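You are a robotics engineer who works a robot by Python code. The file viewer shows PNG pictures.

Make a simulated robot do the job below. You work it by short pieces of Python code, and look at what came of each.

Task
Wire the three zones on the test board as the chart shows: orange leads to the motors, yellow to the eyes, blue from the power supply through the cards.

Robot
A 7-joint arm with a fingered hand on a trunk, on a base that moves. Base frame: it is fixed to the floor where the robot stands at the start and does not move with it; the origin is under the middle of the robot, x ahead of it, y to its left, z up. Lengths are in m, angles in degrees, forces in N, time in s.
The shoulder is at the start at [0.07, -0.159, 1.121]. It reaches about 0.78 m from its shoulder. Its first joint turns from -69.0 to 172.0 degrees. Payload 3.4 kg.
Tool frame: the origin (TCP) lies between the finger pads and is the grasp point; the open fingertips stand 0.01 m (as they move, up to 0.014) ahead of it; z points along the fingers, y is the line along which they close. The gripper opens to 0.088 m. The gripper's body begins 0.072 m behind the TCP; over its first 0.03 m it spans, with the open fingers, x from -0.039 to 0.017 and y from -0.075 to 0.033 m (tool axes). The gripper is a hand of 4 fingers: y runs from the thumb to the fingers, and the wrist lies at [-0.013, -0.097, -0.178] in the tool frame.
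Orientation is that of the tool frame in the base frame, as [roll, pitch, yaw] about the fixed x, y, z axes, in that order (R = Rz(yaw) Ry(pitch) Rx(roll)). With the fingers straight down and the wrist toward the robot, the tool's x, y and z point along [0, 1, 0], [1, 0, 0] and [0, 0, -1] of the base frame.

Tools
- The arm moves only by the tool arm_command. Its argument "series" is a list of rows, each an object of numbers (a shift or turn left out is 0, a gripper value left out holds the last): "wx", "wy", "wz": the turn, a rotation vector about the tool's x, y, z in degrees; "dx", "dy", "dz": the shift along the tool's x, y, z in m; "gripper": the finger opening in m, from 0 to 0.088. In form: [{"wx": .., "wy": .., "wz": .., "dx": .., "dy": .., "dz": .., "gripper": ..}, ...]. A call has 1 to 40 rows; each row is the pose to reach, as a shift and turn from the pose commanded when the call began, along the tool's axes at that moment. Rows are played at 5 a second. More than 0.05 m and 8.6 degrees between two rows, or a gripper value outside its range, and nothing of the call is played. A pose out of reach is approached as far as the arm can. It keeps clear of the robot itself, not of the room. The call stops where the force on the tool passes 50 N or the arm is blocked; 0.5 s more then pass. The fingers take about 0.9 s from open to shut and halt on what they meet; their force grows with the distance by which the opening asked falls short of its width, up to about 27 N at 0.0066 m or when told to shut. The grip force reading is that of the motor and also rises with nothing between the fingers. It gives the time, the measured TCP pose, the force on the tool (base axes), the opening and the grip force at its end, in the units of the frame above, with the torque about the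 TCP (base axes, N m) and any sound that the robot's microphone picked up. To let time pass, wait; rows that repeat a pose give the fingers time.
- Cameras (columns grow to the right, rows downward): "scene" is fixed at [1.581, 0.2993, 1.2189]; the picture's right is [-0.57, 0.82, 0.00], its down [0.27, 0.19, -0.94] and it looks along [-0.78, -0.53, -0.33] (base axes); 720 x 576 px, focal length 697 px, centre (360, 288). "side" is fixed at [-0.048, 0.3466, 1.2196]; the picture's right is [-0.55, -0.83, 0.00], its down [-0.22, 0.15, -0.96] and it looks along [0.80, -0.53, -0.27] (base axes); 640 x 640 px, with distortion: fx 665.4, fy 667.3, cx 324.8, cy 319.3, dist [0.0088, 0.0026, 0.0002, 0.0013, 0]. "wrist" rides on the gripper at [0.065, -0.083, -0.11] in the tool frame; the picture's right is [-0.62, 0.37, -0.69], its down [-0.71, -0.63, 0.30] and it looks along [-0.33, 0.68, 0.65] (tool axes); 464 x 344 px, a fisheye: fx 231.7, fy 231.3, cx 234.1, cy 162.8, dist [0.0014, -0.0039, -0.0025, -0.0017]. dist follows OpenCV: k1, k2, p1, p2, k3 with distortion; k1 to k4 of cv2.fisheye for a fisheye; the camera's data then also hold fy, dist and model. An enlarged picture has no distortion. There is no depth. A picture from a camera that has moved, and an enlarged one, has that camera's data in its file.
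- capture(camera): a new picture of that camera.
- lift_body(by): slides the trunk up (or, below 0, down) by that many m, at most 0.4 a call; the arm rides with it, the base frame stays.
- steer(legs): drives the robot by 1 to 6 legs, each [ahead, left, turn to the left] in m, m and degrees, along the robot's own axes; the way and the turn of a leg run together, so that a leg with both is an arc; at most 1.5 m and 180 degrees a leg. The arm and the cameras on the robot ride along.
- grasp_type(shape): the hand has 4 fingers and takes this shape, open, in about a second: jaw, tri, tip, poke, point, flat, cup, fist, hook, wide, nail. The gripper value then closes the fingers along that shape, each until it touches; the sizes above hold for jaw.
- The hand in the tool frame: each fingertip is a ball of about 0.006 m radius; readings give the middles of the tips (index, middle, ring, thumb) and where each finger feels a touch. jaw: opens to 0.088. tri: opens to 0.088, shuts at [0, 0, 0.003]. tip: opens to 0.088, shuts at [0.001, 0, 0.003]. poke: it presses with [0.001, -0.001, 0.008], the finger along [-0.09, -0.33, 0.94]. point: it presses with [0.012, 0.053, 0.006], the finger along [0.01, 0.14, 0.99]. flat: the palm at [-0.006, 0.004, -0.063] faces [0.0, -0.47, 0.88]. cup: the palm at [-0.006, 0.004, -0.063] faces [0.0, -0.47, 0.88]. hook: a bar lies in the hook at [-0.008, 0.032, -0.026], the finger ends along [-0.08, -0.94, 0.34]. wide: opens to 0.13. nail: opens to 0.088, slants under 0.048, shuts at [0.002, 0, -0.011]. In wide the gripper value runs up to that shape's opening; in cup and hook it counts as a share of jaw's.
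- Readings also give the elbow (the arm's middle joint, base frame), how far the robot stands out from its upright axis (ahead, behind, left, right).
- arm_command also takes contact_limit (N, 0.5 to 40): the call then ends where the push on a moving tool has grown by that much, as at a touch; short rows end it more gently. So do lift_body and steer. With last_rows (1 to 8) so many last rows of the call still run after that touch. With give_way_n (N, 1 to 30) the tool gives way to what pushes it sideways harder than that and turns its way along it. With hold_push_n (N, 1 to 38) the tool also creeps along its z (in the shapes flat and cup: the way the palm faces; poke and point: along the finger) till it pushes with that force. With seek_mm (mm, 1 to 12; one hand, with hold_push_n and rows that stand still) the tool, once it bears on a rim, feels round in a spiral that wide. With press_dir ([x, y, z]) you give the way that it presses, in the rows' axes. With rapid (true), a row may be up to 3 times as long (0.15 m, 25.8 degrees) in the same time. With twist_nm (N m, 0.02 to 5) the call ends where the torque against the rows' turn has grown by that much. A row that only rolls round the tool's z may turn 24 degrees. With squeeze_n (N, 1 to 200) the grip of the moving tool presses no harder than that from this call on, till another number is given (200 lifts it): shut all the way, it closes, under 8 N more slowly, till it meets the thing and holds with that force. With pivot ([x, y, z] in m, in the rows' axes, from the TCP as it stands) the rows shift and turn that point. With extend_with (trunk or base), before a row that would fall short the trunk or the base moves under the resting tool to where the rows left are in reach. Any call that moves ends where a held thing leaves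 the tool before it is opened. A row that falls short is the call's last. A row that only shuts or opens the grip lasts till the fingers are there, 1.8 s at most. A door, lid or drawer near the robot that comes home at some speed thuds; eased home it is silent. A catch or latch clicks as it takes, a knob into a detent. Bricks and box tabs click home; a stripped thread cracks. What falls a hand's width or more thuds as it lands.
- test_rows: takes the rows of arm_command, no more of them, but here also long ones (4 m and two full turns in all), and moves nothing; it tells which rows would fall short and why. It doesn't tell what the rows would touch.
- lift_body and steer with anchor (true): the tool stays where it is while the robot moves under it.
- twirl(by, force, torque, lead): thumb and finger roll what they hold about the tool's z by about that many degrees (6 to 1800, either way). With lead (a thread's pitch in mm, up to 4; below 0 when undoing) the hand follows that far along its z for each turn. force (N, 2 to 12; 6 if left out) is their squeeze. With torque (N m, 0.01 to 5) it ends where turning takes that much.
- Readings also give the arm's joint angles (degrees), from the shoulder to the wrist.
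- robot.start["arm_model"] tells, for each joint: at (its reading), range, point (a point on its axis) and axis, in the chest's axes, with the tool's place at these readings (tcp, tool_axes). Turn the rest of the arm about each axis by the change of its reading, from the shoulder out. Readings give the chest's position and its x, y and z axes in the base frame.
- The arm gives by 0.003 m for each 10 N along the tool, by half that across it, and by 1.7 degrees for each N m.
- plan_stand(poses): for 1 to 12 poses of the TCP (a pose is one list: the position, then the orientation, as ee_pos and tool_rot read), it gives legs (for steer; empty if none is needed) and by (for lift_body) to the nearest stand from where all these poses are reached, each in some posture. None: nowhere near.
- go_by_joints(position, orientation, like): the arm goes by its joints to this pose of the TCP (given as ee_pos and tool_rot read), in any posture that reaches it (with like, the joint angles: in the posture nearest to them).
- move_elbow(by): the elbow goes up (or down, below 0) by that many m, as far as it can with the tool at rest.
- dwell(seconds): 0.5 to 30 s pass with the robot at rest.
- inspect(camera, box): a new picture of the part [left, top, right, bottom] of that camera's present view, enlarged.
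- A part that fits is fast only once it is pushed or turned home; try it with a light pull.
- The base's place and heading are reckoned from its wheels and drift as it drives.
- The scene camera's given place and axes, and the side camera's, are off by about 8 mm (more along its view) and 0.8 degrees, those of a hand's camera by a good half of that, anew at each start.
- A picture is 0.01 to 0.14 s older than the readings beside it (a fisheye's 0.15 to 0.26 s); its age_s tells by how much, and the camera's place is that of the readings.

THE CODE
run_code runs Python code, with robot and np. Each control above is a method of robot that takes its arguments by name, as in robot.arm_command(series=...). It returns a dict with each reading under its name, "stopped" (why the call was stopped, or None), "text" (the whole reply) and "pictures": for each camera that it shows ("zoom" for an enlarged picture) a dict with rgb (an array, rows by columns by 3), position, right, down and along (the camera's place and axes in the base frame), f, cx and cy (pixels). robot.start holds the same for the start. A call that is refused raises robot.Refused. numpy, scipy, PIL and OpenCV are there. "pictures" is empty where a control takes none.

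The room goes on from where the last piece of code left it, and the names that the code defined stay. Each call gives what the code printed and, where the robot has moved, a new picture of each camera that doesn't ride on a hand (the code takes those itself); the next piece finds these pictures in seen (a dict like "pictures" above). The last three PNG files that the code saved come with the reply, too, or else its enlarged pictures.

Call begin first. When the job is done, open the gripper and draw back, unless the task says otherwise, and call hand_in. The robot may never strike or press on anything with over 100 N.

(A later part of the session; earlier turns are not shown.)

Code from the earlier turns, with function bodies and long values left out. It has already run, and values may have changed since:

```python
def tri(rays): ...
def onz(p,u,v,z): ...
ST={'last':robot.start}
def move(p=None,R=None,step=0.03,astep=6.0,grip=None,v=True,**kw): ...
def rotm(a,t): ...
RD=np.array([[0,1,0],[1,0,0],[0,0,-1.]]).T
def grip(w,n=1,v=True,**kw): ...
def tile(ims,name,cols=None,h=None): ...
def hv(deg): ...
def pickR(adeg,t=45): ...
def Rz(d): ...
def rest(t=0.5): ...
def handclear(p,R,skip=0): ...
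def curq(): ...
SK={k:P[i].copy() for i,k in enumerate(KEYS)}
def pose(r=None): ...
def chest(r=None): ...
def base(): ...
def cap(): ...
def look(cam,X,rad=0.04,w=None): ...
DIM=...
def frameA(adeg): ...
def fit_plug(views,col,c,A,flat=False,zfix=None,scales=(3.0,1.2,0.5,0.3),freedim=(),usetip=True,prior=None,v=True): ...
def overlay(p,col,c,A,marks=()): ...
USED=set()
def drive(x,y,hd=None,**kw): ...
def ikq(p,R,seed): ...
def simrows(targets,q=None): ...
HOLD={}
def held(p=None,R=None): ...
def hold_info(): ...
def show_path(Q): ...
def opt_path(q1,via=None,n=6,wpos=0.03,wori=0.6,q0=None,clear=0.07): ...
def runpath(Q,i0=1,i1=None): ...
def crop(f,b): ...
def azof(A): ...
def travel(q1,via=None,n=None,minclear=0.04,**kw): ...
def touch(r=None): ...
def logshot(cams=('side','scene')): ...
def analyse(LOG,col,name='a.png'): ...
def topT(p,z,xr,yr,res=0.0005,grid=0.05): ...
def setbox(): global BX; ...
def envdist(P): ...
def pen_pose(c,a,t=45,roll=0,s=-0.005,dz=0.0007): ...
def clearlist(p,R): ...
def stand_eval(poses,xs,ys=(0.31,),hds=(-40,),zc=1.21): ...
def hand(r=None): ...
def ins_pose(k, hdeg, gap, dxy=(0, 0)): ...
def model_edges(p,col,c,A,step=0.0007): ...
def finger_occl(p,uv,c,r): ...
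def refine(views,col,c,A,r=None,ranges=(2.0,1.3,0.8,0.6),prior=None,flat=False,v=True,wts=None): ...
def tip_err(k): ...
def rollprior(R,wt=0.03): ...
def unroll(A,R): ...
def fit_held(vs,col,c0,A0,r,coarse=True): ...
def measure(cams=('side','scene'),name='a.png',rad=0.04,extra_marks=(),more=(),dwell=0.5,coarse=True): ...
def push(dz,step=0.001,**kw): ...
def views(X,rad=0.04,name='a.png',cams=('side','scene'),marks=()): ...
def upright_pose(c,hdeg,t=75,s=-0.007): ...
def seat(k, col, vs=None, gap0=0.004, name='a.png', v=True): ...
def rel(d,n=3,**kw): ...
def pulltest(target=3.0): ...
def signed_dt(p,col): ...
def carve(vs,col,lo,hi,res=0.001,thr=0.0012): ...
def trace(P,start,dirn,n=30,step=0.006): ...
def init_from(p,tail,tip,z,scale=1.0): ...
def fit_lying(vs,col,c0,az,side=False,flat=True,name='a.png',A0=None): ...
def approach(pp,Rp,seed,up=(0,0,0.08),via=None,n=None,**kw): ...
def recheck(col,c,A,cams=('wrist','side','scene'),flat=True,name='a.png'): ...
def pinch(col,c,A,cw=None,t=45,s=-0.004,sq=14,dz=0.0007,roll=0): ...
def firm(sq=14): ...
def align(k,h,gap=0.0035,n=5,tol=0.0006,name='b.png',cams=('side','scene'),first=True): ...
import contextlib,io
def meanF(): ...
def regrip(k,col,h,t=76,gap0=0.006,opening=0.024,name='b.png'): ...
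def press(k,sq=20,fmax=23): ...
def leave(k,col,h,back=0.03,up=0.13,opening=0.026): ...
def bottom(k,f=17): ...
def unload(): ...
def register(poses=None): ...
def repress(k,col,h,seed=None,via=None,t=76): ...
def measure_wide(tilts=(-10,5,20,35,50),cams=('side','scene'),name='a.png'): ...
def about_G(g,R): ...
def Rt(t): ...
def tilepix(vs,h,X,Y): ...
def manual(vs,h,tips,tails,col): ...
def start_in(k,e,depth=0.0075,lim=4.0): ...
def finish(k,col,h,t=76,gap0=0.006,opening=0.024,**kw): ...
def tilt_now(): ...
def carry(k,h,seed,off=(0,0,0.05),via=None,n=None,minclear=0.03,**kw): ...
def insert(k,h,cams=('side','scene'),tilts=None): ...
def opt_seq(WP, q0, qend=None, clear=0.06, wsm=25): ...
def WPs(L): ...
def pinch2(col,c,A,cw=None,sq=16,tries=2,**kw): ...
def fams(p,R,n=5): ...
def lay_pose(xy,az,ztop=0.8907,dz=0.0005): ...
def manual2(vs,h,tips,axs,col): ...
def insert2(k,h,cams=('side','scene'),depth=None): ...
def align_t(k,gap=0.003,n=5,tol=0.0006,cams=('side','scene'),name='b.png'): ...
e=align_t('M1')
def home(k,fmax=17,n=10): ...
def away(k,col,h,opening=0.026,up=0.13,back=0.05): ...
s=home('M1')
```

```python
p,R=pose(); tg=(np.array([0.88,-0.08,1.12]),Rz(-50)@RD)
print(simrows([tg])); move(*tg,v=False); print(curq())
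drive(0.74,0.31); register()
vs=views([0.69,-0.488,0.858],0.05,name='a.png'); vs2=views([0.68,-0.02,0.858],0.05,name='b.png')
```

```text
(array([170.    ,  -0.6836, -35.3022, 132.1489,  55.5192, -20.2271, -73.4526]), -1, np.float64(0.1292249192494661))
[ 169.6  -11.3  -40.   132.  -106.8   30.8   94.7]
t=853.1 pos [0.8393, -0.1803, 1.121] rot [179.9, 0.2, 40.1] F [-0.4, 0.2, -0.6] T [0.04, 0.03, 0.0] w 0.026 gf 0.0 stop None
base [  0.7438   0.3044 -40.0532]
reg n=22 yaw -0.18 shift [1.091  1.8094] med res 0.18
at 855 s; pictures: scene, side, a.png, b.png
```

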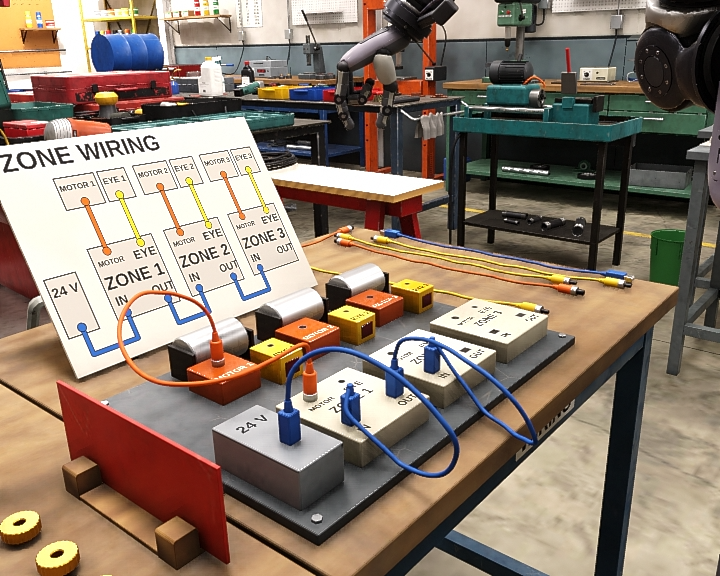

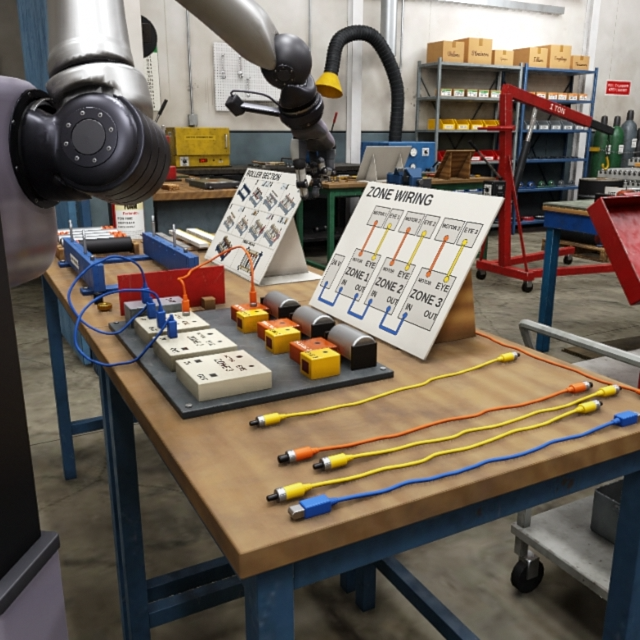

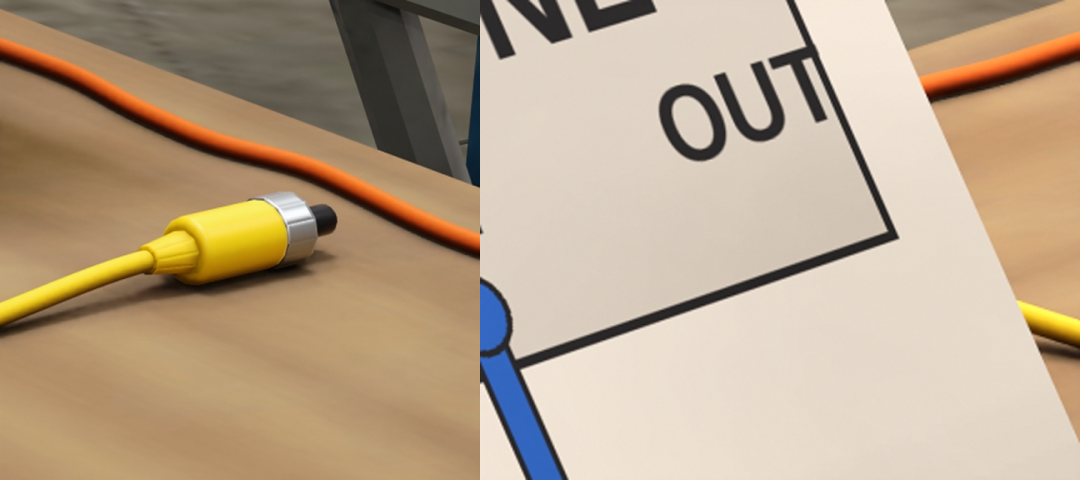

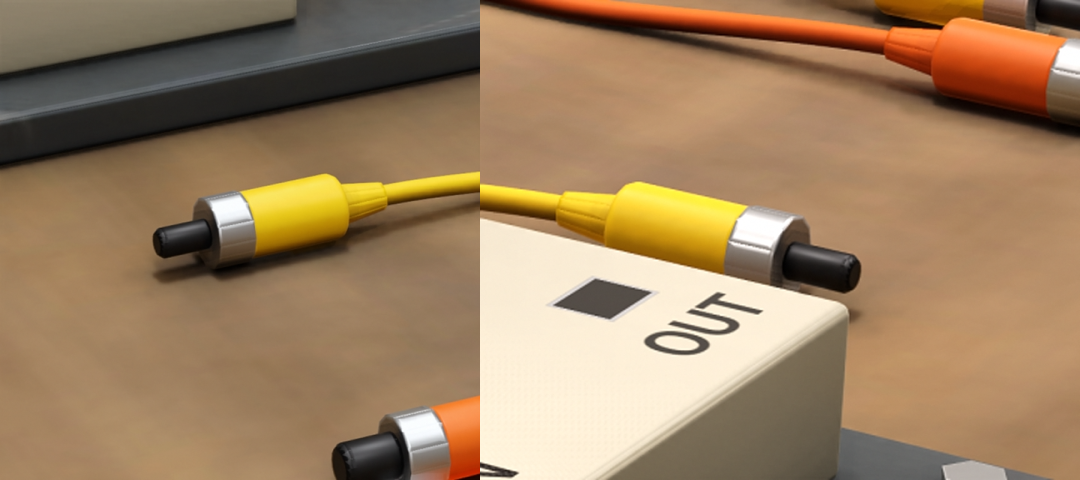

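```python
cn,An=manual(vs2,480,[(158,242),(852,273)],[(386,196),(558,205)],'Y')
cn,An=fit_lying(vs2,'Y',cn,azof(An),flat=False,A0=An,name='b.png')
T=onz(vs[0],*tilepix(vs,480,334,217)[1:],cn[2]) if False else None
c,A=fit_plug(vs[:1],'Y',np.array([0.69,-0.488,cn[2]]),frameA(-94),flat=True,zfix=cn[2],scales=(4,2.5,1.2,0.5,0.3))
tile([overlay(vs[0],'Y',c,A)],'a.png',h=400)
pp,Rp=pen_pose(c,A[:,0],48,s=-0.004,dz=0); print(clearlist(pp,Rp)); F1=fams(pp,Rp)
```

```text
manual c [ 0.6856 -0.0311  0.8579] a [0.0849 0.9964 0.0065] az 85.1 len 0.0515 miss [0.0002 0.0001]
refine c [ 0.6859 -0.0305  0.8578] a [ 0.0708  0.9975 -0.0017] az 85.9 baz 175.9 ['158/201', '131/147']
fit Y c [ 0.6912 -0.4882  0.8578] a [-0.048  -0.9988  0.    ] az -92.7 | col 90/0.13, tip 27/0.18 
[ 1.  1. 10. 22. 33. 10. 18. 27. 31. 35. 30. 43. 32. 40. 57. 88. 14. 47.]
    43 [91, 61, 1, 45, -93, 42, -5]
    43 [84, 46, -30, 45, -60, 56, 0]
    15 [37, 76, 109, 45, 5, -26, -157]
at 855 s; pictures: b.png, a.png
```

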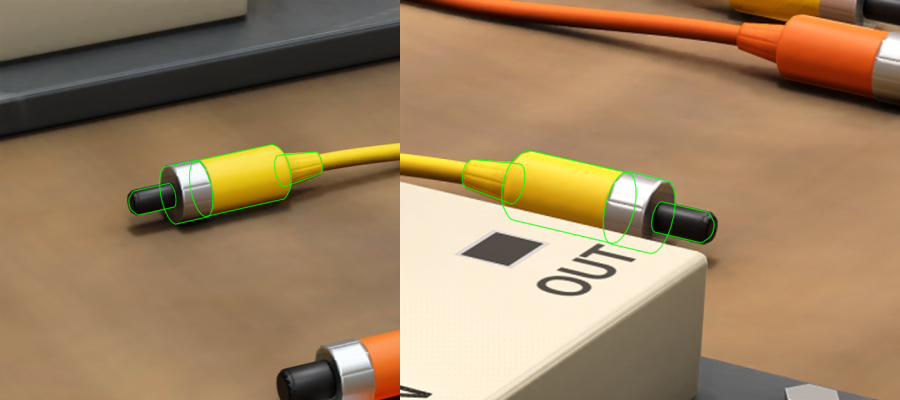

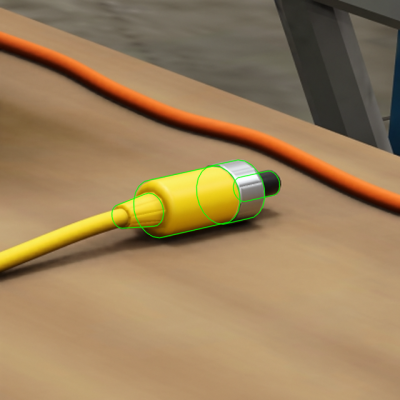

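```python
grip(0.024,n=1,v=False)
q=ikq(pp,Rp,F1[1]); qu,mm,cl=simrows([(pp+[0,0,0.07],Rp)],q)
Q,cl,so=opt_path(qu,[(0.68,-0.3,1.08)],5); show_path(Q)
if cl>0.025 and so>0:
    runpath(Q); move(pp+[0,0,0.025],Rp,step=0.012,v=False)
    c,A,cw=recheck('Y',c,A,cams=('wrist','side'),flat=True)
```

```text
path cost 6.9 clear 0.027 self 0.001
[ 164.  -16.  -41.  127. -107.   32.  108.] [ 0.856 -0.2    1.132] a [-0. -0. -1.] y [ 0.53 -0.85  0.  ] elbow [0.81 0.13 1.46]
[ 154.   -3.  -55.  119. -103.   43.   83.] [ 0.782 -0.249  1.103] a [-0.06  0.   -1.  ] y [ 0.66 -0.75 -0.04] elbow [0.79 0.05 1.45]
[148.   7. -64. 112. -98.  49.  60.] [ 0.708 -0.29   1.085] a [-0.14 -0.13 -0.98] y [ 0.77 -0.64 -0.03] elbow [ 0.78 -0.    1.43]
[137.  20. -63.  99. -89.  55.  38.] [ 0.684 -0.348  1.041] a [-0.15 -0.3  -0.94] y [ 0.9  -0.44 -0.01] elbow [ 0.76 -0.06  1.38]
[124.  33. -58.  83. -78.  60.  18.] [ 0.671 -0.41   0.987] a [-0.1  -0.5  -0.86] y [ 0.97 -0.23  0.02] elbow [ 0.73 -0.11  1.31]
[103.  43. -41.  59. -66.  58.  -0.] [ 0.692 -0.482  0.929] a [-0.04 -0.74 -0.67] y [ 1.   -0.05 -0.  ] elbow [ 0.71 -0.14  1.22]
t=862.7 pos [0.6922, -0.48, 0.9283] rot [179.8, 47.8, 87.6] F [0.4, -0.2, 0.8] T [0.0, 0.01, 0.01] w 0.0236 gf 0.0 stop None
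  q [104.7, 43.1, -41.8, 60.1, -66.2, 58.2, -0.7]
refine c [ 0.6875 -0.4843  0.8596] a [-0.0374 -0.9993  0.    ] az -92.1 baz -2.1 ['87/122', '127/157']
moved mm [-3.7  3.9  1.8] wrist offset [ 0.7 -1.8 -0.2]
at 864 s; pictures: scene, side, a.png
```

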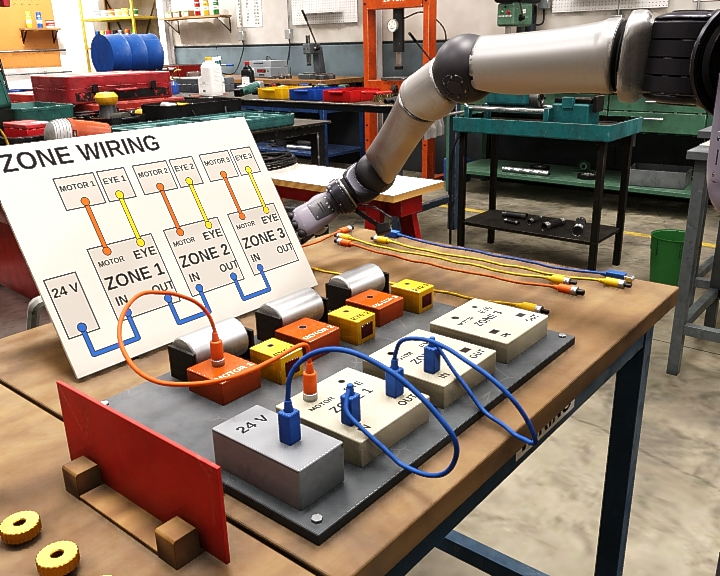

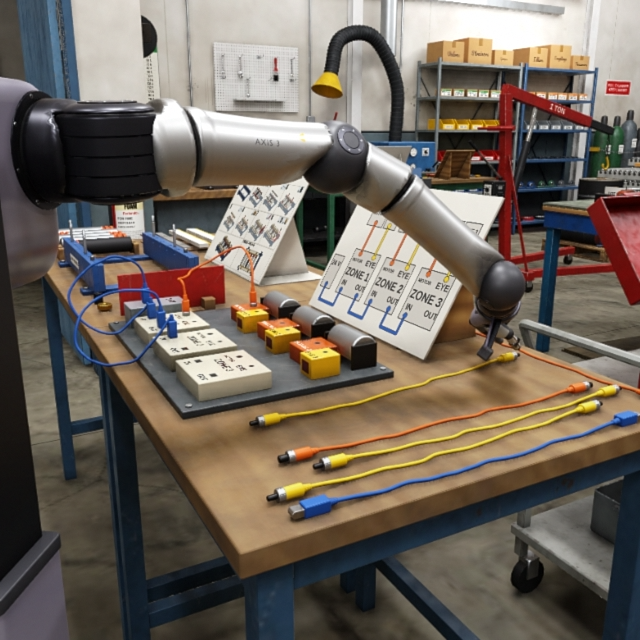

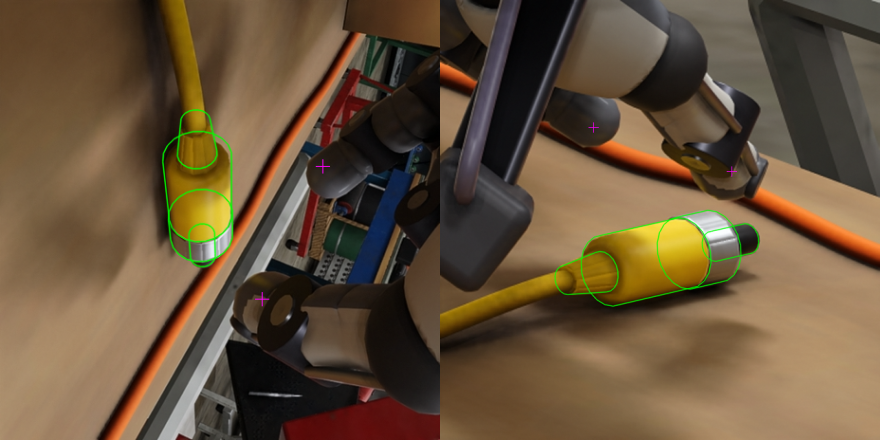

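```python
def wrist2(col,c,A,pp,Rp,flat=True,name='a.png',d=(0,0,0.075)):
    rest(); w1=look('wrist',c,0.04,cap())
    p0,R0=pose(); a=A[:,0]*[1,1,0]
    R2=rotm(Rp[:,1],np.radians(18))@Rp
    if abs(R2[2,2])<abs(Rp[2,2]): R2=rotm(Rp[:,1],np.radians(-18))@Rp
    move(pp+np.array(d),R2,step=0.015,v=False); rest(); w2=look('wrist',c,0.04,cap())
    c1,A1=fit_plug([w1,w2],col,c,A,flat=flat,scales=(3,1.2,0.5),v=False); res=[]
    for cs,As in ((c1,A1),(c,A)):
        c2,A2=refine([w1,w2],col,cs,As,None,flat=flat,v=False); res.append((ST['score'],c2,A2))
    _,c2,A2=max(res,key=lambda x:x[0]); c2,A2=refine([w1,w2],col,c2,A2,None,flat=flat,ranges=(0.8,0.6))
    tile([overlay(p,col,c2,A2) for p in (w1,w2)],name,h=400)
    return c2,A2
c2,A2=wrist2('Y',c,A,pp,Rp)
```

```text
refine c [ 0.6912 -0.4904  0.8574] a [-0.0283 -0.9996  0.    ] az -91.6 baz -1.6 ['78/104', '151/177']
at 867 s; pictures: scene, side, a.png
```

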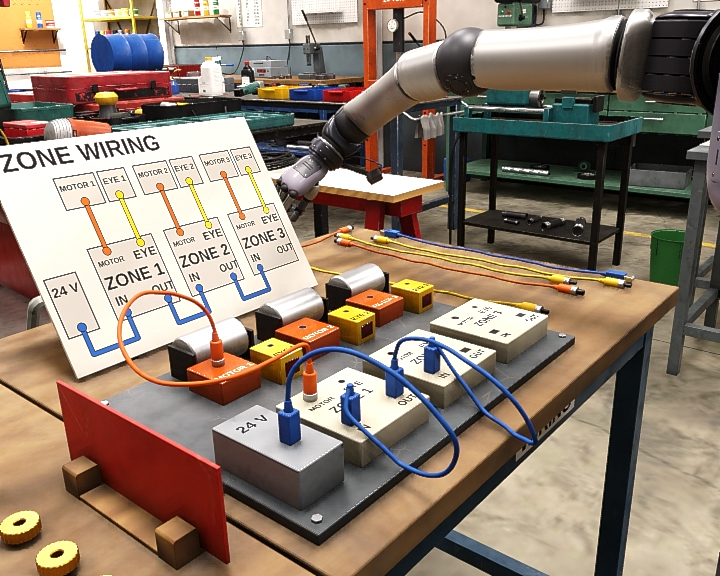

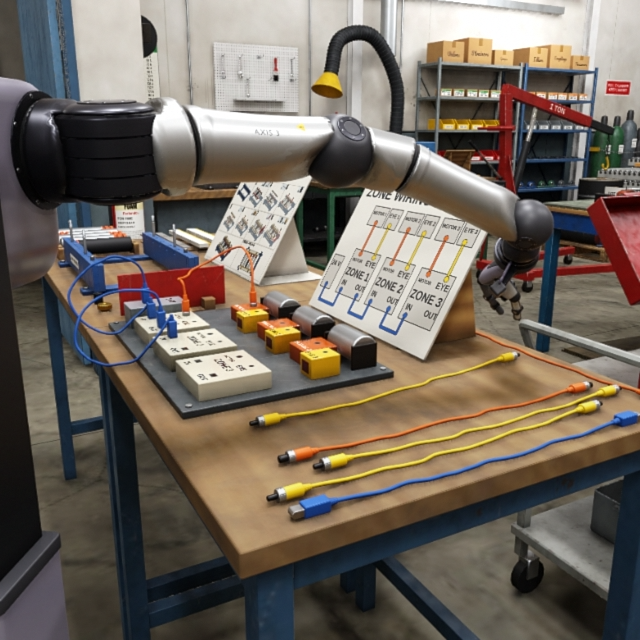

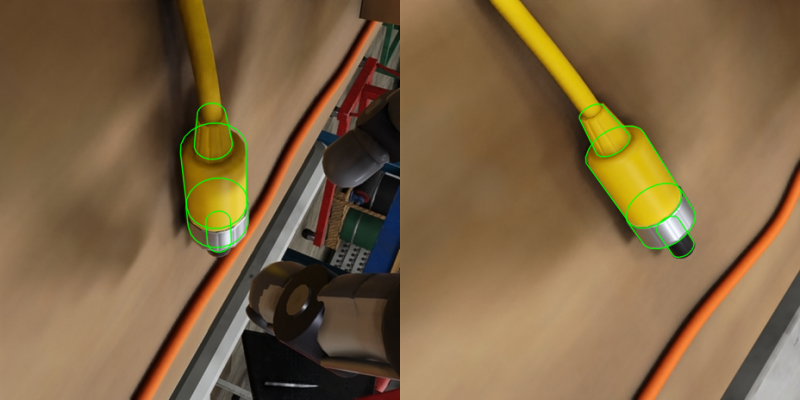

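```python
c=np.array([0.691,-0.4897,0.8577]); A=A2
pp,Rp=pen_pose(c,A[:,0],48,s=-0.003,dz=0); move(pp+[0,0,0.025],Rp,step=0.015,v=False)
pp,Rp=pinch2('Y',c,A,c,t=48,s=-0.003,sq=20,dz=0)
move(pose()[0]+[0,0.006,0.035],step=0.008,v=False); hand()
measure(cams=('wrist','side'),coarse=False)
```

```text
at pinch: err mm [2.  2.1 1.5] F [0.4, 0.0, -0.2] None []
z 0.8596 F [-0.1, -0.41, -0.02] gf 0.0 tips [[0.6, 17.8, 3.7], [-0.1, -19.1, 3.0]] 
   w 0.0074 gf 9.3 idx [1.1 9.2 3.3] thb [  0.7 -10.5   2.2] ['touch: [[0.0004, 0.0059, 0.0036], -, -, [-0.0004, -0.0079, 0.0025]]']
in hand c [-3.8 -1.8  7. ] tilt 47.9 skew 0.1 b [ 0.001  1.    -0.003]
at pinch: err mm [-0.2  0.4 -0.6] F [0.2, 0.0, 0.0] None []
   w 0.0086 gf 19.3 idx [1.  8.7 2.6] thb [ -0.1 -12.1   1.8] ['touch: [[0.0009, 0.0066, 0.0024], -, -, [-0.0003, -0.0072, 0.002]]']
in hand c [-2.8 -0.5  4.6] tilt 47.8 skew -0.4 b [-0.005  1.     0.004]
   w 0.0086 gf 19.9 idx [1.  8.7 2.6] thb [ -0.1 -12.1   1.8] ['touch: [[0.0008, 0.0065, 0.0032], -, -, [0.0001, -0.0081, 0.0014]]']
refine c [ 0.6913 -0.4825  0.893 ] a [-0.0112 -0.9999  0.0011] az -90.6 baz -0.6 ['37/38', '68/77']
in hand c [-1.3 -0.1  3.7] tilt 47.7 skew 0.6 b [ 0.006  1.    -0.009]
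   w 0.0086 gf 19.8 idx [1.  8.7 2.6] thb [ -0.1 -12.1   1.8] ['touch: [[0.0016, 0.0054, 0.0032], -, -, [-0.0003, -0.0087, 0.0025]]']
at 881 s; pictures: scene, side, a.png
```

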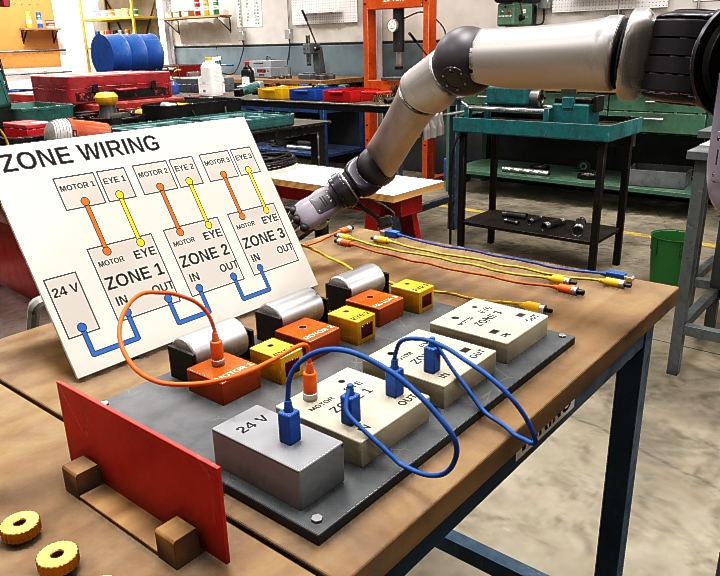

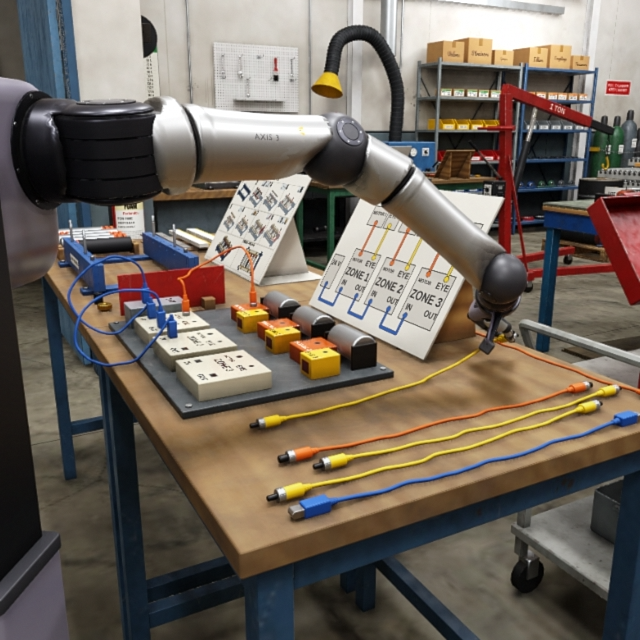

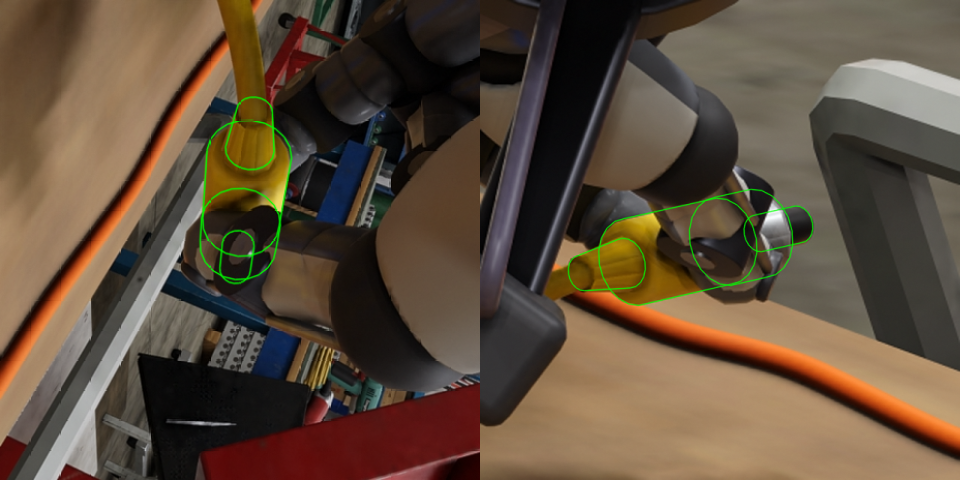

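```python
p,R=pose(); R1=pickR(-94,60)
tg=[(np.array([0.69,-0.455,0.97]),R),(np.array([0.70,-0.42,1.05]),R1),(np.array([0.705,-0.385,1.11]),R1)]
q,mm,cl=simrows(tg); print(q,mm,cl)
if mm>5 and cl>0.02:
    for t_ in tg: move(*t_,step=0.02,v=False)
    drive(0.72,0.46); hand(); print(curq())
    for a_,t_ in ((-94,60),(-94,75),(-120,75),(-120,60)):
        R2=pickR(a_,t_); print(a_,t_,simrows([(np.array([0.70,-0.12,1.27]),R2),(np.array([0.72,-0.08,1.37]),R2),(np.array([0.80,-0.06,1.38]),R2)]))
```

```text
[141.1732  16.787  -63.8709 108.2842 -60.7266  66.1658 -19.788 ] 28.826805795695662 0.029125891540357836
t=886.6 pos [0.6827, -0.2289, 1.1074] rot [179.9, 60.0, 85.9] F [-0.1, 0.3, -0.1] T [-0.01, 0.0, -0.01] w 0.0083 gf 19.7 stop None
   > touch: [[0.0011, 0.0064, 0.0027], -, -, [0.0002, -0.0068, 0.0016]]
base [  0.7157   0.4677 -40.1849]
   w 0.0083 gf 19.7 idx [1.  8.7 2.6] thb [  0.4 -10.9   2.2] ['touch: [[0.0011, 0.0064, 0.0027], -, -, [0.0002, -0.0068, 0.0016]]']
[140.4  16.1 -64.1 108.8 -59.7  66.7 -19.7]
-94 60 (array([169.2034, -23.    , -68.4934, 118.7285, -95.5302,  61.5495,  36.6708]), -1, np.float64(0.22376638329492388))
-94 75 (array([170.    , -23.    , -58.6234, 132.1263, -80.955 ,  49.7694,  14.4332]), -1, np.float64(0.22316889420186298))
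-120 75 (array([ 170.    ,  -23.    ,  -40.0295,  134.9303, -121.8181,   25.2084,   78.6706]), -1, np.float64(0.22257405979459288))
-120 60 (array([ 170.    ,  -23.    ,  -47.9455,  120.3558, -128.7112,   32.7752,   84.2165]), -1, np.float64(0.22335653726708313))
at 887 s; pictures: scene, side
```

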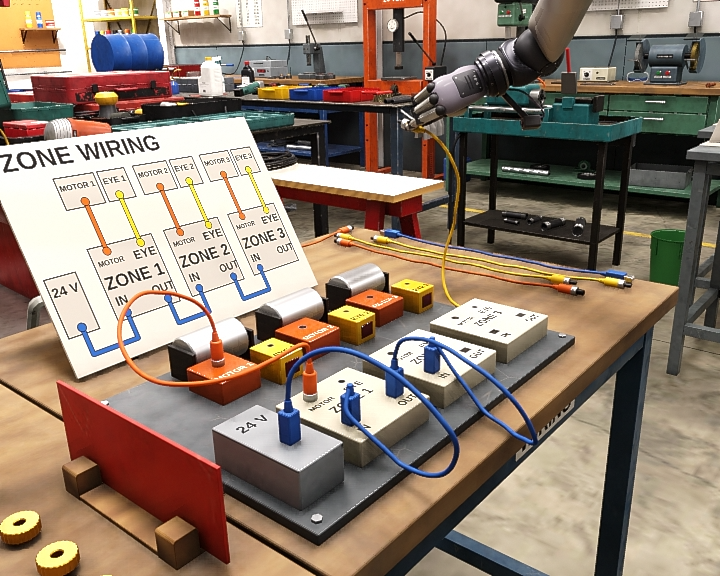

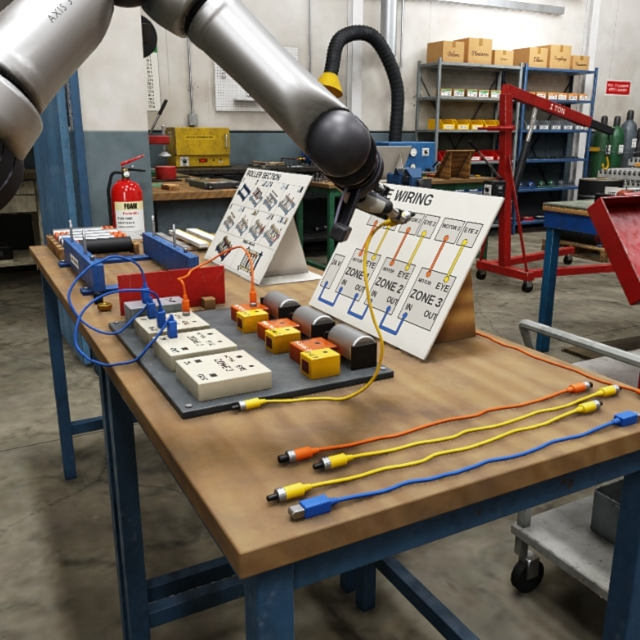

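```python
for a_,t_ in ((-94,60),(-130,60)):
    print(a_,t_); Ft=fams(np.array([0.80,-0.07,1.37]),pickR(a_,t_),6)
pi_,Ri=ins_pose('1E',25,0.05); print('ins'); Fi=fams(pi_,Ri,6)
```

```text
-94 60
    24 [138, 83, 100, 117, -105, -91, -31]
-130 60
    3 [152, 65, 74, 112, -122, -111, -2]
ins
    53 [110, 53, 42, 91, 45, 11, -58]
    51 [118, 45, 26, 91, -6, 7, 3]
    48 [122, 39, 18, 91, -39, 9, 43]
    45 [124, 29, 7, 91, -57, 17, 71]
    42 [94, 60, 66, 91, -121, -19, 96]
at 887 s; pictures: none, as the robot has not moved
```

```python
def simat(b,targets,q=None,hd=None):
    global chest
    keep=chest; c_,C_=keep(); b0=base(); cc=c_+np.array([b[0]-b0[0],b[1]-b0[1],0])
    chest=lambda *a,**k:(cc,C_)
    try:
        p,R=pose(); out=[]
        q=curq() if q is None else q
        for t_ in targets:
            q,mm,cl=simrows([t_],q); out.append((q.round(0).astype(int).tolist(),int(mm),round(float(cl),3)))
    finally: chest=keep
    return out
p,R=pose(); R1=pickR(-94,60)
for b in ((0.72,0.60),(0.78,0.60),(0.78,0.66),(0.68,0.62)):
    print(b)
    for o in simat(b,[(p,R),(np.array([0.73,-0.14,1.25]),R1),(np.array([0.76,-0.08,1.35]),R1),(np.array([0.80,-0.07,1.37]),R1),(np.array([0.86,-0.08,1.27]),pickR(-110,40))]): print('   ',o)
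```

```text
(0.72, 0.6)
    ([126, 33, -58, 65, -67, 57, 2], 31, 0.2)
    ([145, 7, -69, 90, -75, 60, 12], 25, 0.223)
    ([152, -7, -75, 93, -85, 63, 28], 15, 0.371)
    ([151, -12, -74, 91, -86, 61, 35], 10, 0.419)
    ([136, -15, -71, 86, -93, 55, 69], 7, 0.358)
(0.78, 0.6)
    ([126, 41, -62, 60, -70, 62, 4], 31, 0.2)
    ([145, 13, -76, 88, -77, 67, 10], 25, 0.223)
    ([152, -2, -82, 91, -85, 71, 24], 18, 0.371)
    ([150, -7, -81, 91, -85, 69, 30], 15, 0.422)
    ([137, -12, -77, 91, -89, 61, 60], 10, 0.358)
(0.78, 0.66)
    ([96, 62, -49, 5, -75, 55, 36], -1, 0.201)
    ([130, 147, -90, 2, -131, 115, 172], -1, 0.14)
    ([170, 147, -58, 2, -97, 107, 172], -1, 0.024)
    ([170, 147, -56, 2, -97, 108, 172], -1, 0.025)
    ([170, 147, -55, 2, -98, 107, 172], -1, 0.022)
(0.68, 0.62)
    ([121, 32, -55, 58, -67, 52, 8], 31, 0.2)
    ([142, 7, -65, 84, -75, 54, 16], 28, 0.223)
    ([149, -7, -70, 87, -86, 58, 32], 16, 0.371)
    ([148, -11, -70, 84, -87, 56, 40], 12, 0.43)
    ([133, -13, -69, 76, -96, 52, 78], 9, 0.358)
at 887 s; pictures: none, as the robot has not moved
```

```python
drive(0.78,0.595,anchor=True); print(curq())
tg=[(np.array([0.725,-0.15,1.23]),R1),(np.array([0.745,-0.085,1.32]),R1)]
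q,mm,cl=simrows(tg); print(q,mm,cl)
if mm>5:
    for t_ in tg: move(*t_,step=0.012,v=False)
hand(); print(curq())
```

```text
t=891.5 pos [0.6814, -0.2251, 1.1097] rot [179.8, 60.1, 85.6] F [1.0, -0.2, 0.3] T [-0.02, 0.02, 0.04] w 0.0083 gf 20.1 stop None
   > touch: [[0.0009, 0.008, 0.0029], -, -, [0.0002, -0.0064, 0.0018]]
base [  0.7832   0.5986 -40.3849]
[127.4  39.5 -63.   63.2 -68.7  62.7   2.1]
[150.5771   0.636  -81.7857  95.0766 -82.4511  71.0098  17.3589] 19.42290422746339 0.22584555417902488
   w 0.0081 gf 20.0 idx [1.  8.7 2.6] thb [  0.4 -10.9   2.2] ['touch: [[0.0013, 0.0072, 0.0036], -, -, [-0.0003, -0.0076, 0.0024]]']
[150.1   0.3 -82.2  95.3 -82.3  71.4  17.6]
at 897 s; pictures: scene, side
```

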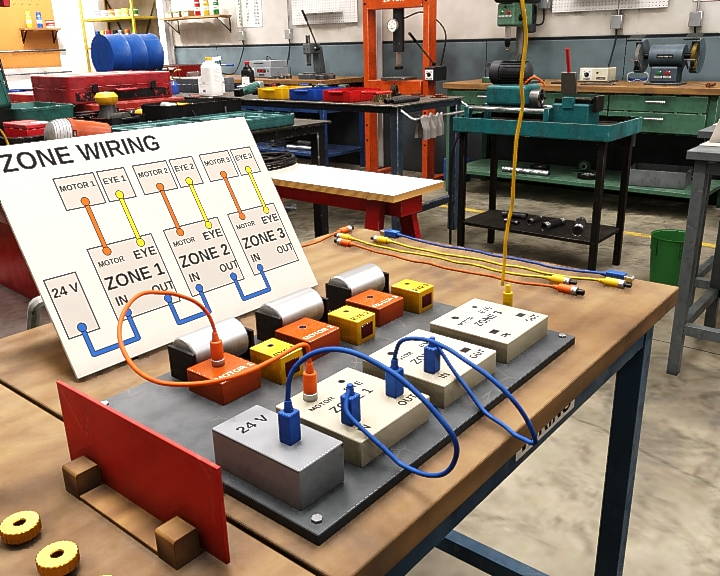

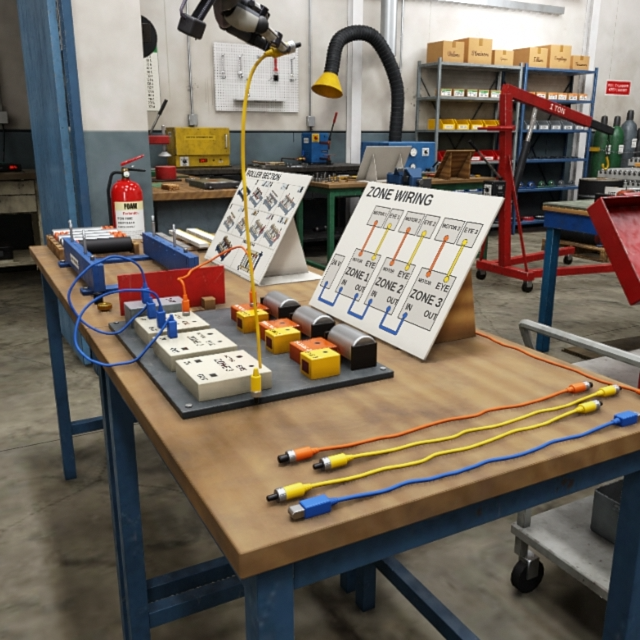

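```python
vs=views([0.745,-0.035,0.885],0.05,name='b.png')
p,R=pose(); move(p+[0,0,0.05],R,step=0.008,v=False); rest(1)
vs=views([0.745,-0.035,0.92],0.05,name='a.png'); hand()
```

```text
w 0.0081 gf 19.9 idx [1.  8.7 2.6] thb [  0.4 -10.9   2.2] ['touch: [[0.0004, 0.0051, 0.0024], -, -, [0.0002, -0.0082, 0.0023]]']
at 904 s; pictures: scene, side, b.png, a.png
```

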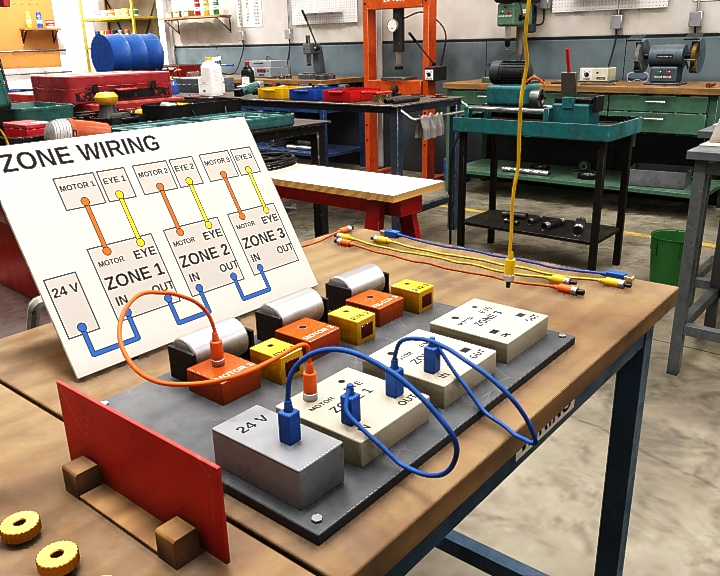

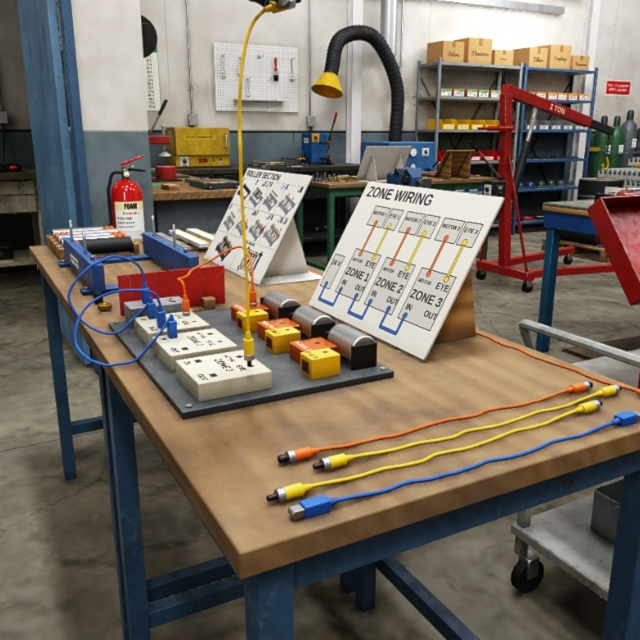

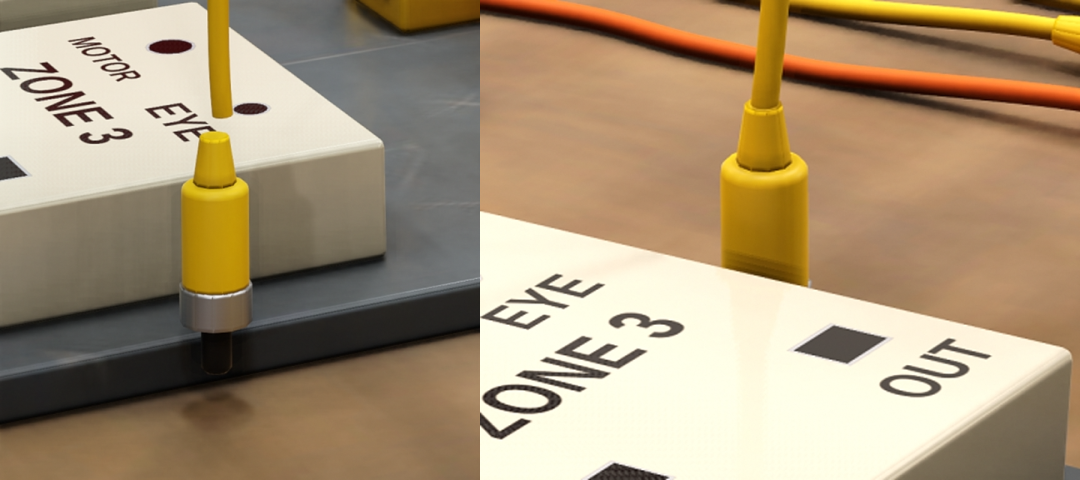

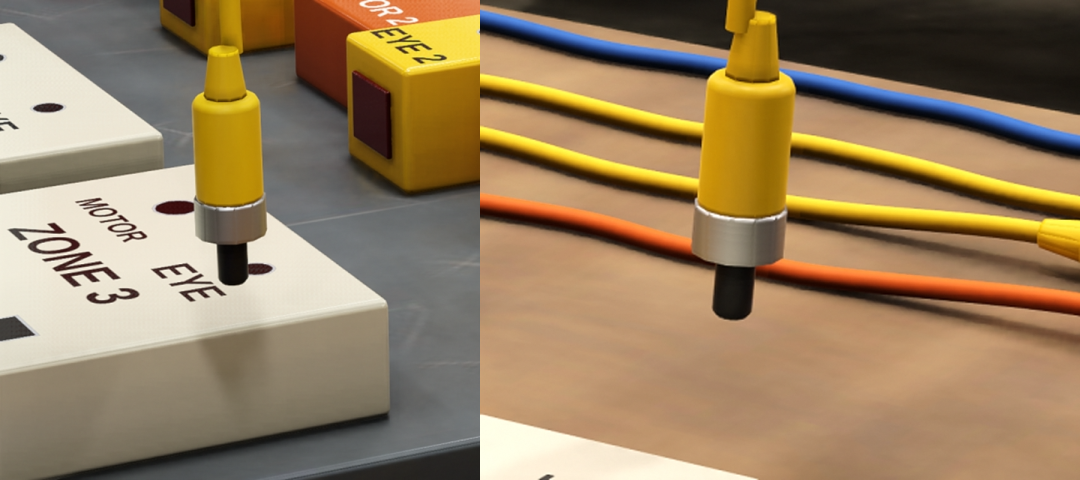

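```python
T,e=tri([tilepix(vs,480,232,282),tilepix(vs,480,733,316)]); print(T,e)
p,R=pose(); d=np.array([0.795,-0.03,0.899])-T; print(d)
tg=[(p+d,R),(p+d+[0.004,-0.002,-0.012],R),(p+d+[0.04,-0.015,-0.03],R),(p+d+[0.085,-0.03,-0.085],R)]
q,mm,cl=simrows(tg); print(q,mm)
move(*tg[0],step=np.linalg.norm(d)/13+1e-5,v=False); rest(1); move(*tg[1],step=0.003,v=False); rest(0.6)
v0=views([0.805,-0.03,0.91],0.06,cams=('scene',),name=None)
move(*tg[2],step=0.005,v=False); v1=views([0.805,-0.03,0.91],0.06,cams=('scene',),name=None)
move(*tg[3],step=0.008,v=False); rest(0.6); v2=views([0.815,-0.035,0.91],0.06,cams=('scene','side'),name=None)
tile([overlay(v,None,None,None,[]) for v in v0+v1+v2],'a.png',h=300); hand(); print(curq())
```

```text
[ 0.7542 -0.038   0.9082] [0.0009593003253421919, 0.0009593003253420496]
[ 0.0408  0.008  -0.0092]
[139.3594  -9.0207 -71.2696  96.3812 -69.7775  60.1754  20.7246] 13.979341044329423
   w 0.0087 gf 19.6 idx [1.  8.7 2.6] thb [  0.5 -10.3   1.9] ['touch: [[0.0006, 0.0066, 0.0036], -, -, [0.0003, -0.0075, 0.002]]']
[139.6  -9.4 -71.3  96.6 -70.   60.1  21. ]
at 918 s; pictures: scene, side, a.png
```

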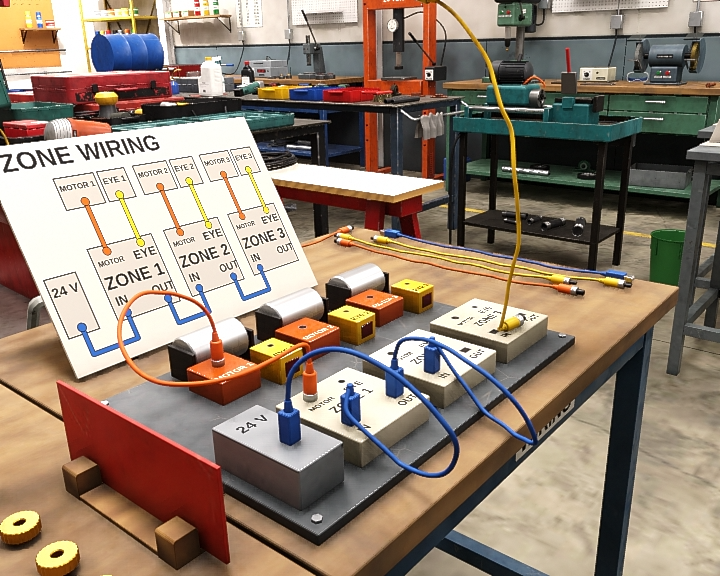

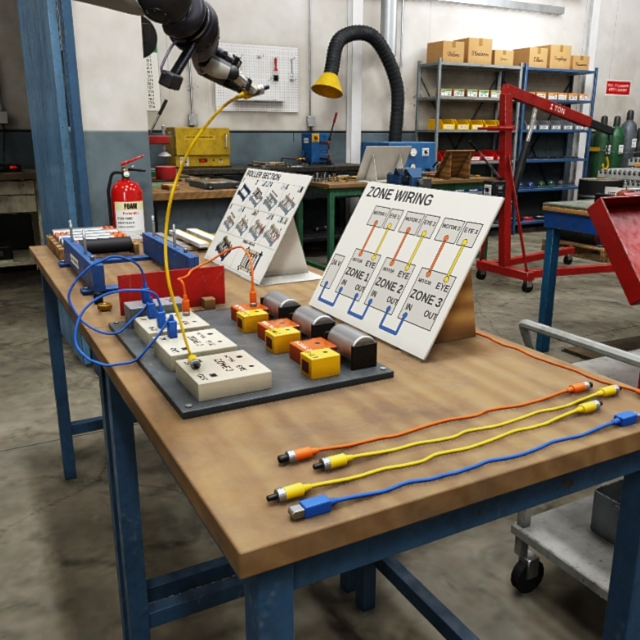

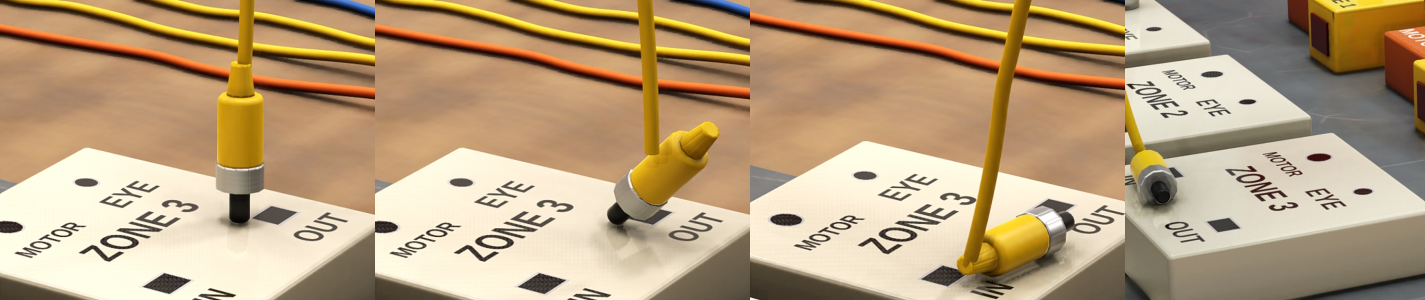

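```python
pi_,Ri=ins_pose('1E',25,0.08); Fi=fams(pi_,Ri,6); res=[]
L=[((0.91,-0.135,1.245),0.015,pickR(-120,55),12),((0.95,-0.14,1.21),0.015,pickR(-145,40),12),((0.99,-0.14,1.16),0.015,pickR(-160,15),12),((1.03,-0.125,1.09),0.015,pickR(-160,-12),12),((1.055,-0.10,1.04),0.015,pickR(-157,-32),10),(pi_,0.005,Ri,2)]
for qe in [None]+Fi[:4]:
    Q,cost=opt_seq(WPs(L),curq(),qe); res.append((cost,Q))
res.sort(key=lambda x:x[0]); show_path(res[0][1])
```

```text
58 [96, 58, 62, 60, -39, -25, 12]
    58 [109, 51, 35, 60, -1, -22, -11]
    53 [116, 39, 7, 60, 48, -27, -40]
    42 [113, 20, -24, 60, -89, 44, 129]
    17 [73, 60, 102, 60, 109, 34, -155]
seq cost 6.3 clear 0.066 self 0.086
seq cost 7.0 clear 0.067 self 0.066
seq cost 7.0 clear 0.067 self 0.066
seq cost 7.0 clear 0.067 self 0.066
seq cost 6.3 clear 0.066 self 0.086
[140.  -9. -71.  97. -70.  60.  21.] [ 0.872 -0.105  1.277] a [-0.06 -0.98  0.21] y [ 1.   -0.07 -0.  ] elbow [0.89 0.32 1.41]
[137.  -4. -63.  82. -85.  48.  47.] [ 0.909 -0.138  1.245] a [-0.21 -0.98  0.01] y [ 0.98 -0.22  0.02] elbow [0.88 0.29 1.4 ]
[131.  -4. -60.  73. -97.  42.  80.] [ 0.948 -0.143  1.209] a [-0.41 -0.89 -0.21] y [ 0.89 -0.44  0.07] elbow [0.9  0.28 1.37]
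[123.  -3. -59.  67. -97.  42. 111.] [ 0.988 -0.139  1.159] a [-0.52 -0.67 -0.53] y [ 0.7  -0.69  0.16] elbow [0.91 0.26 1.34]
[118.   3. -51.  64. -90.  45. 129.] [ 1.029 -0.123  1.089] a [-0.37 -0.35 -0.86] y [ 0.49 -0.86  0.13] elbow [0.9  0.24 1.32]
[114.   8. -43.  63. -83.  49. 133.] [ 1.055 -0.1    1.04 ] a [-0.15 -0.11 -0.98] y [ 0.42 -0.91  0.03] elbow [0.89 0.22 1.29]
[109.  13. -36.  60. -77.  52. 131.] [ 1.069 -0.088  1.   ] a [-0.  0. -1.] y [ 0.42 -0.91 -0.01] elbow [0.88 0.2  1.27]
at 918 s; pictures: none, as the robot has not moved
```

```python
Q=res[0][1]; runpath(Q,1,5); hand()
```

```text
t=923.5 pos [1.0294, -0.1221, 1.0885] rot [172.4, -12.5, 31.7] F [-0.8, -0.6, -0.3] T [0.01, 0.02, -0.02] w 0.0087 gf 20.1 stop None
  q [117.5, 1.7, -52.8, 64.5, -88.5, 45.8, 128.8]
   w 0.0087 gf 20.1 idx [1.  8.7 2.6] thb [  0.2 -10.9   2.4] ['touch: [[0.0014, 0.006, 0.0026], -, -, [0.0003, -0.0088, 0.0021]]']
at 924 s; pictures: scene, side
```

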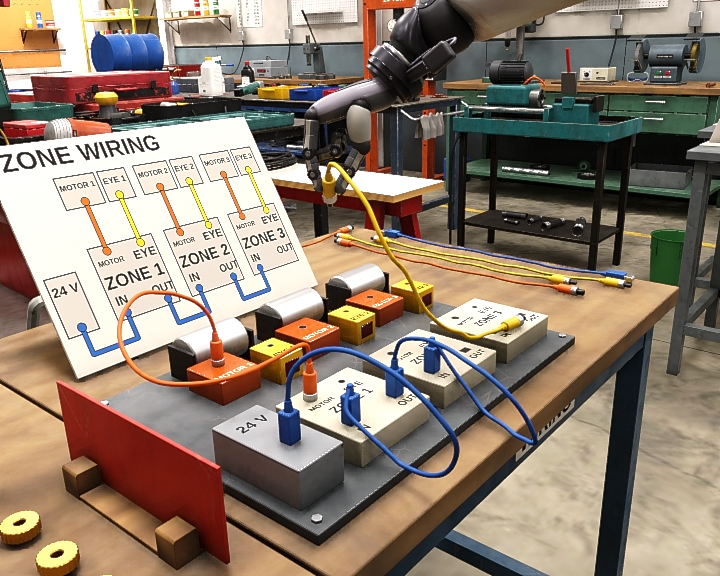

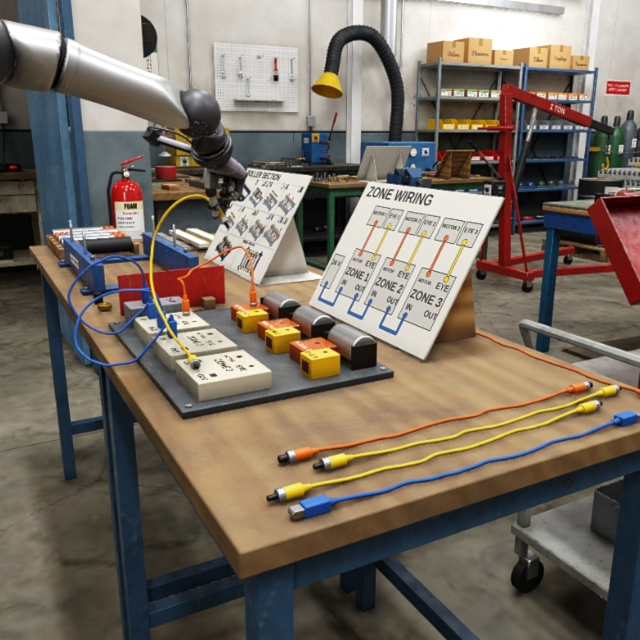

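```python
drive(0.75,0.50); register(); hand()
pi_,Ri=ins_pose('1E',25,0.035); Fi=fams(pi_,Ri,6)
q,mm,cl=simrows([(pi_+[0,-0.02,0.05],Ri),(pi_,Ri)]); print(q,mm,cl)
```

```text
t=925.4 pos [0.9976, -0.2222, 1.089] rot [172.3, -12.4, 31.7] F [-0.1, 0.8, -0.3] T [-0.02, 0.0, 0.01] w 0.0087 gf 19.8 stop None
   > touch: [[0.0003, 0.0059, 0.0025], -, -, [0.0004, -0.0071, 0.0019]]
base [  0.7509   0.4951 -40.3849]
reg n=7 yaw -0.23 shift [-1.2245 -1.5707] med res 0.26
   w 0.0087 gf 20.0 idx [1.  8.7 2.6] thb [  0.2 -10.9   2.4] ['touch: [[0.0013, 0.0054, 0.0021], -, -, [-0.0003, -0.0083, 0.0015]]']
    57 [113, 52, 32, 87, 1, 2, -13]
    57 [110, 54, 36, 87, 41, 3, -54]
    57 [100, 60, 53, 87, 70, 10, -93]
    55 [115, 50, 27, 87, -44, 4, 36]
    55 [98, 61, 57, 87, -109, -11, 85]
    49 [120, 39, 11, 87, -72, 14, 76]
[113.5913  -0.9265 -29.9955  86.7764 -55.6343  49.7363 108.4755] 21.208461270330123 0.04356054831045697
at 927 s; pictures: scene, side
```

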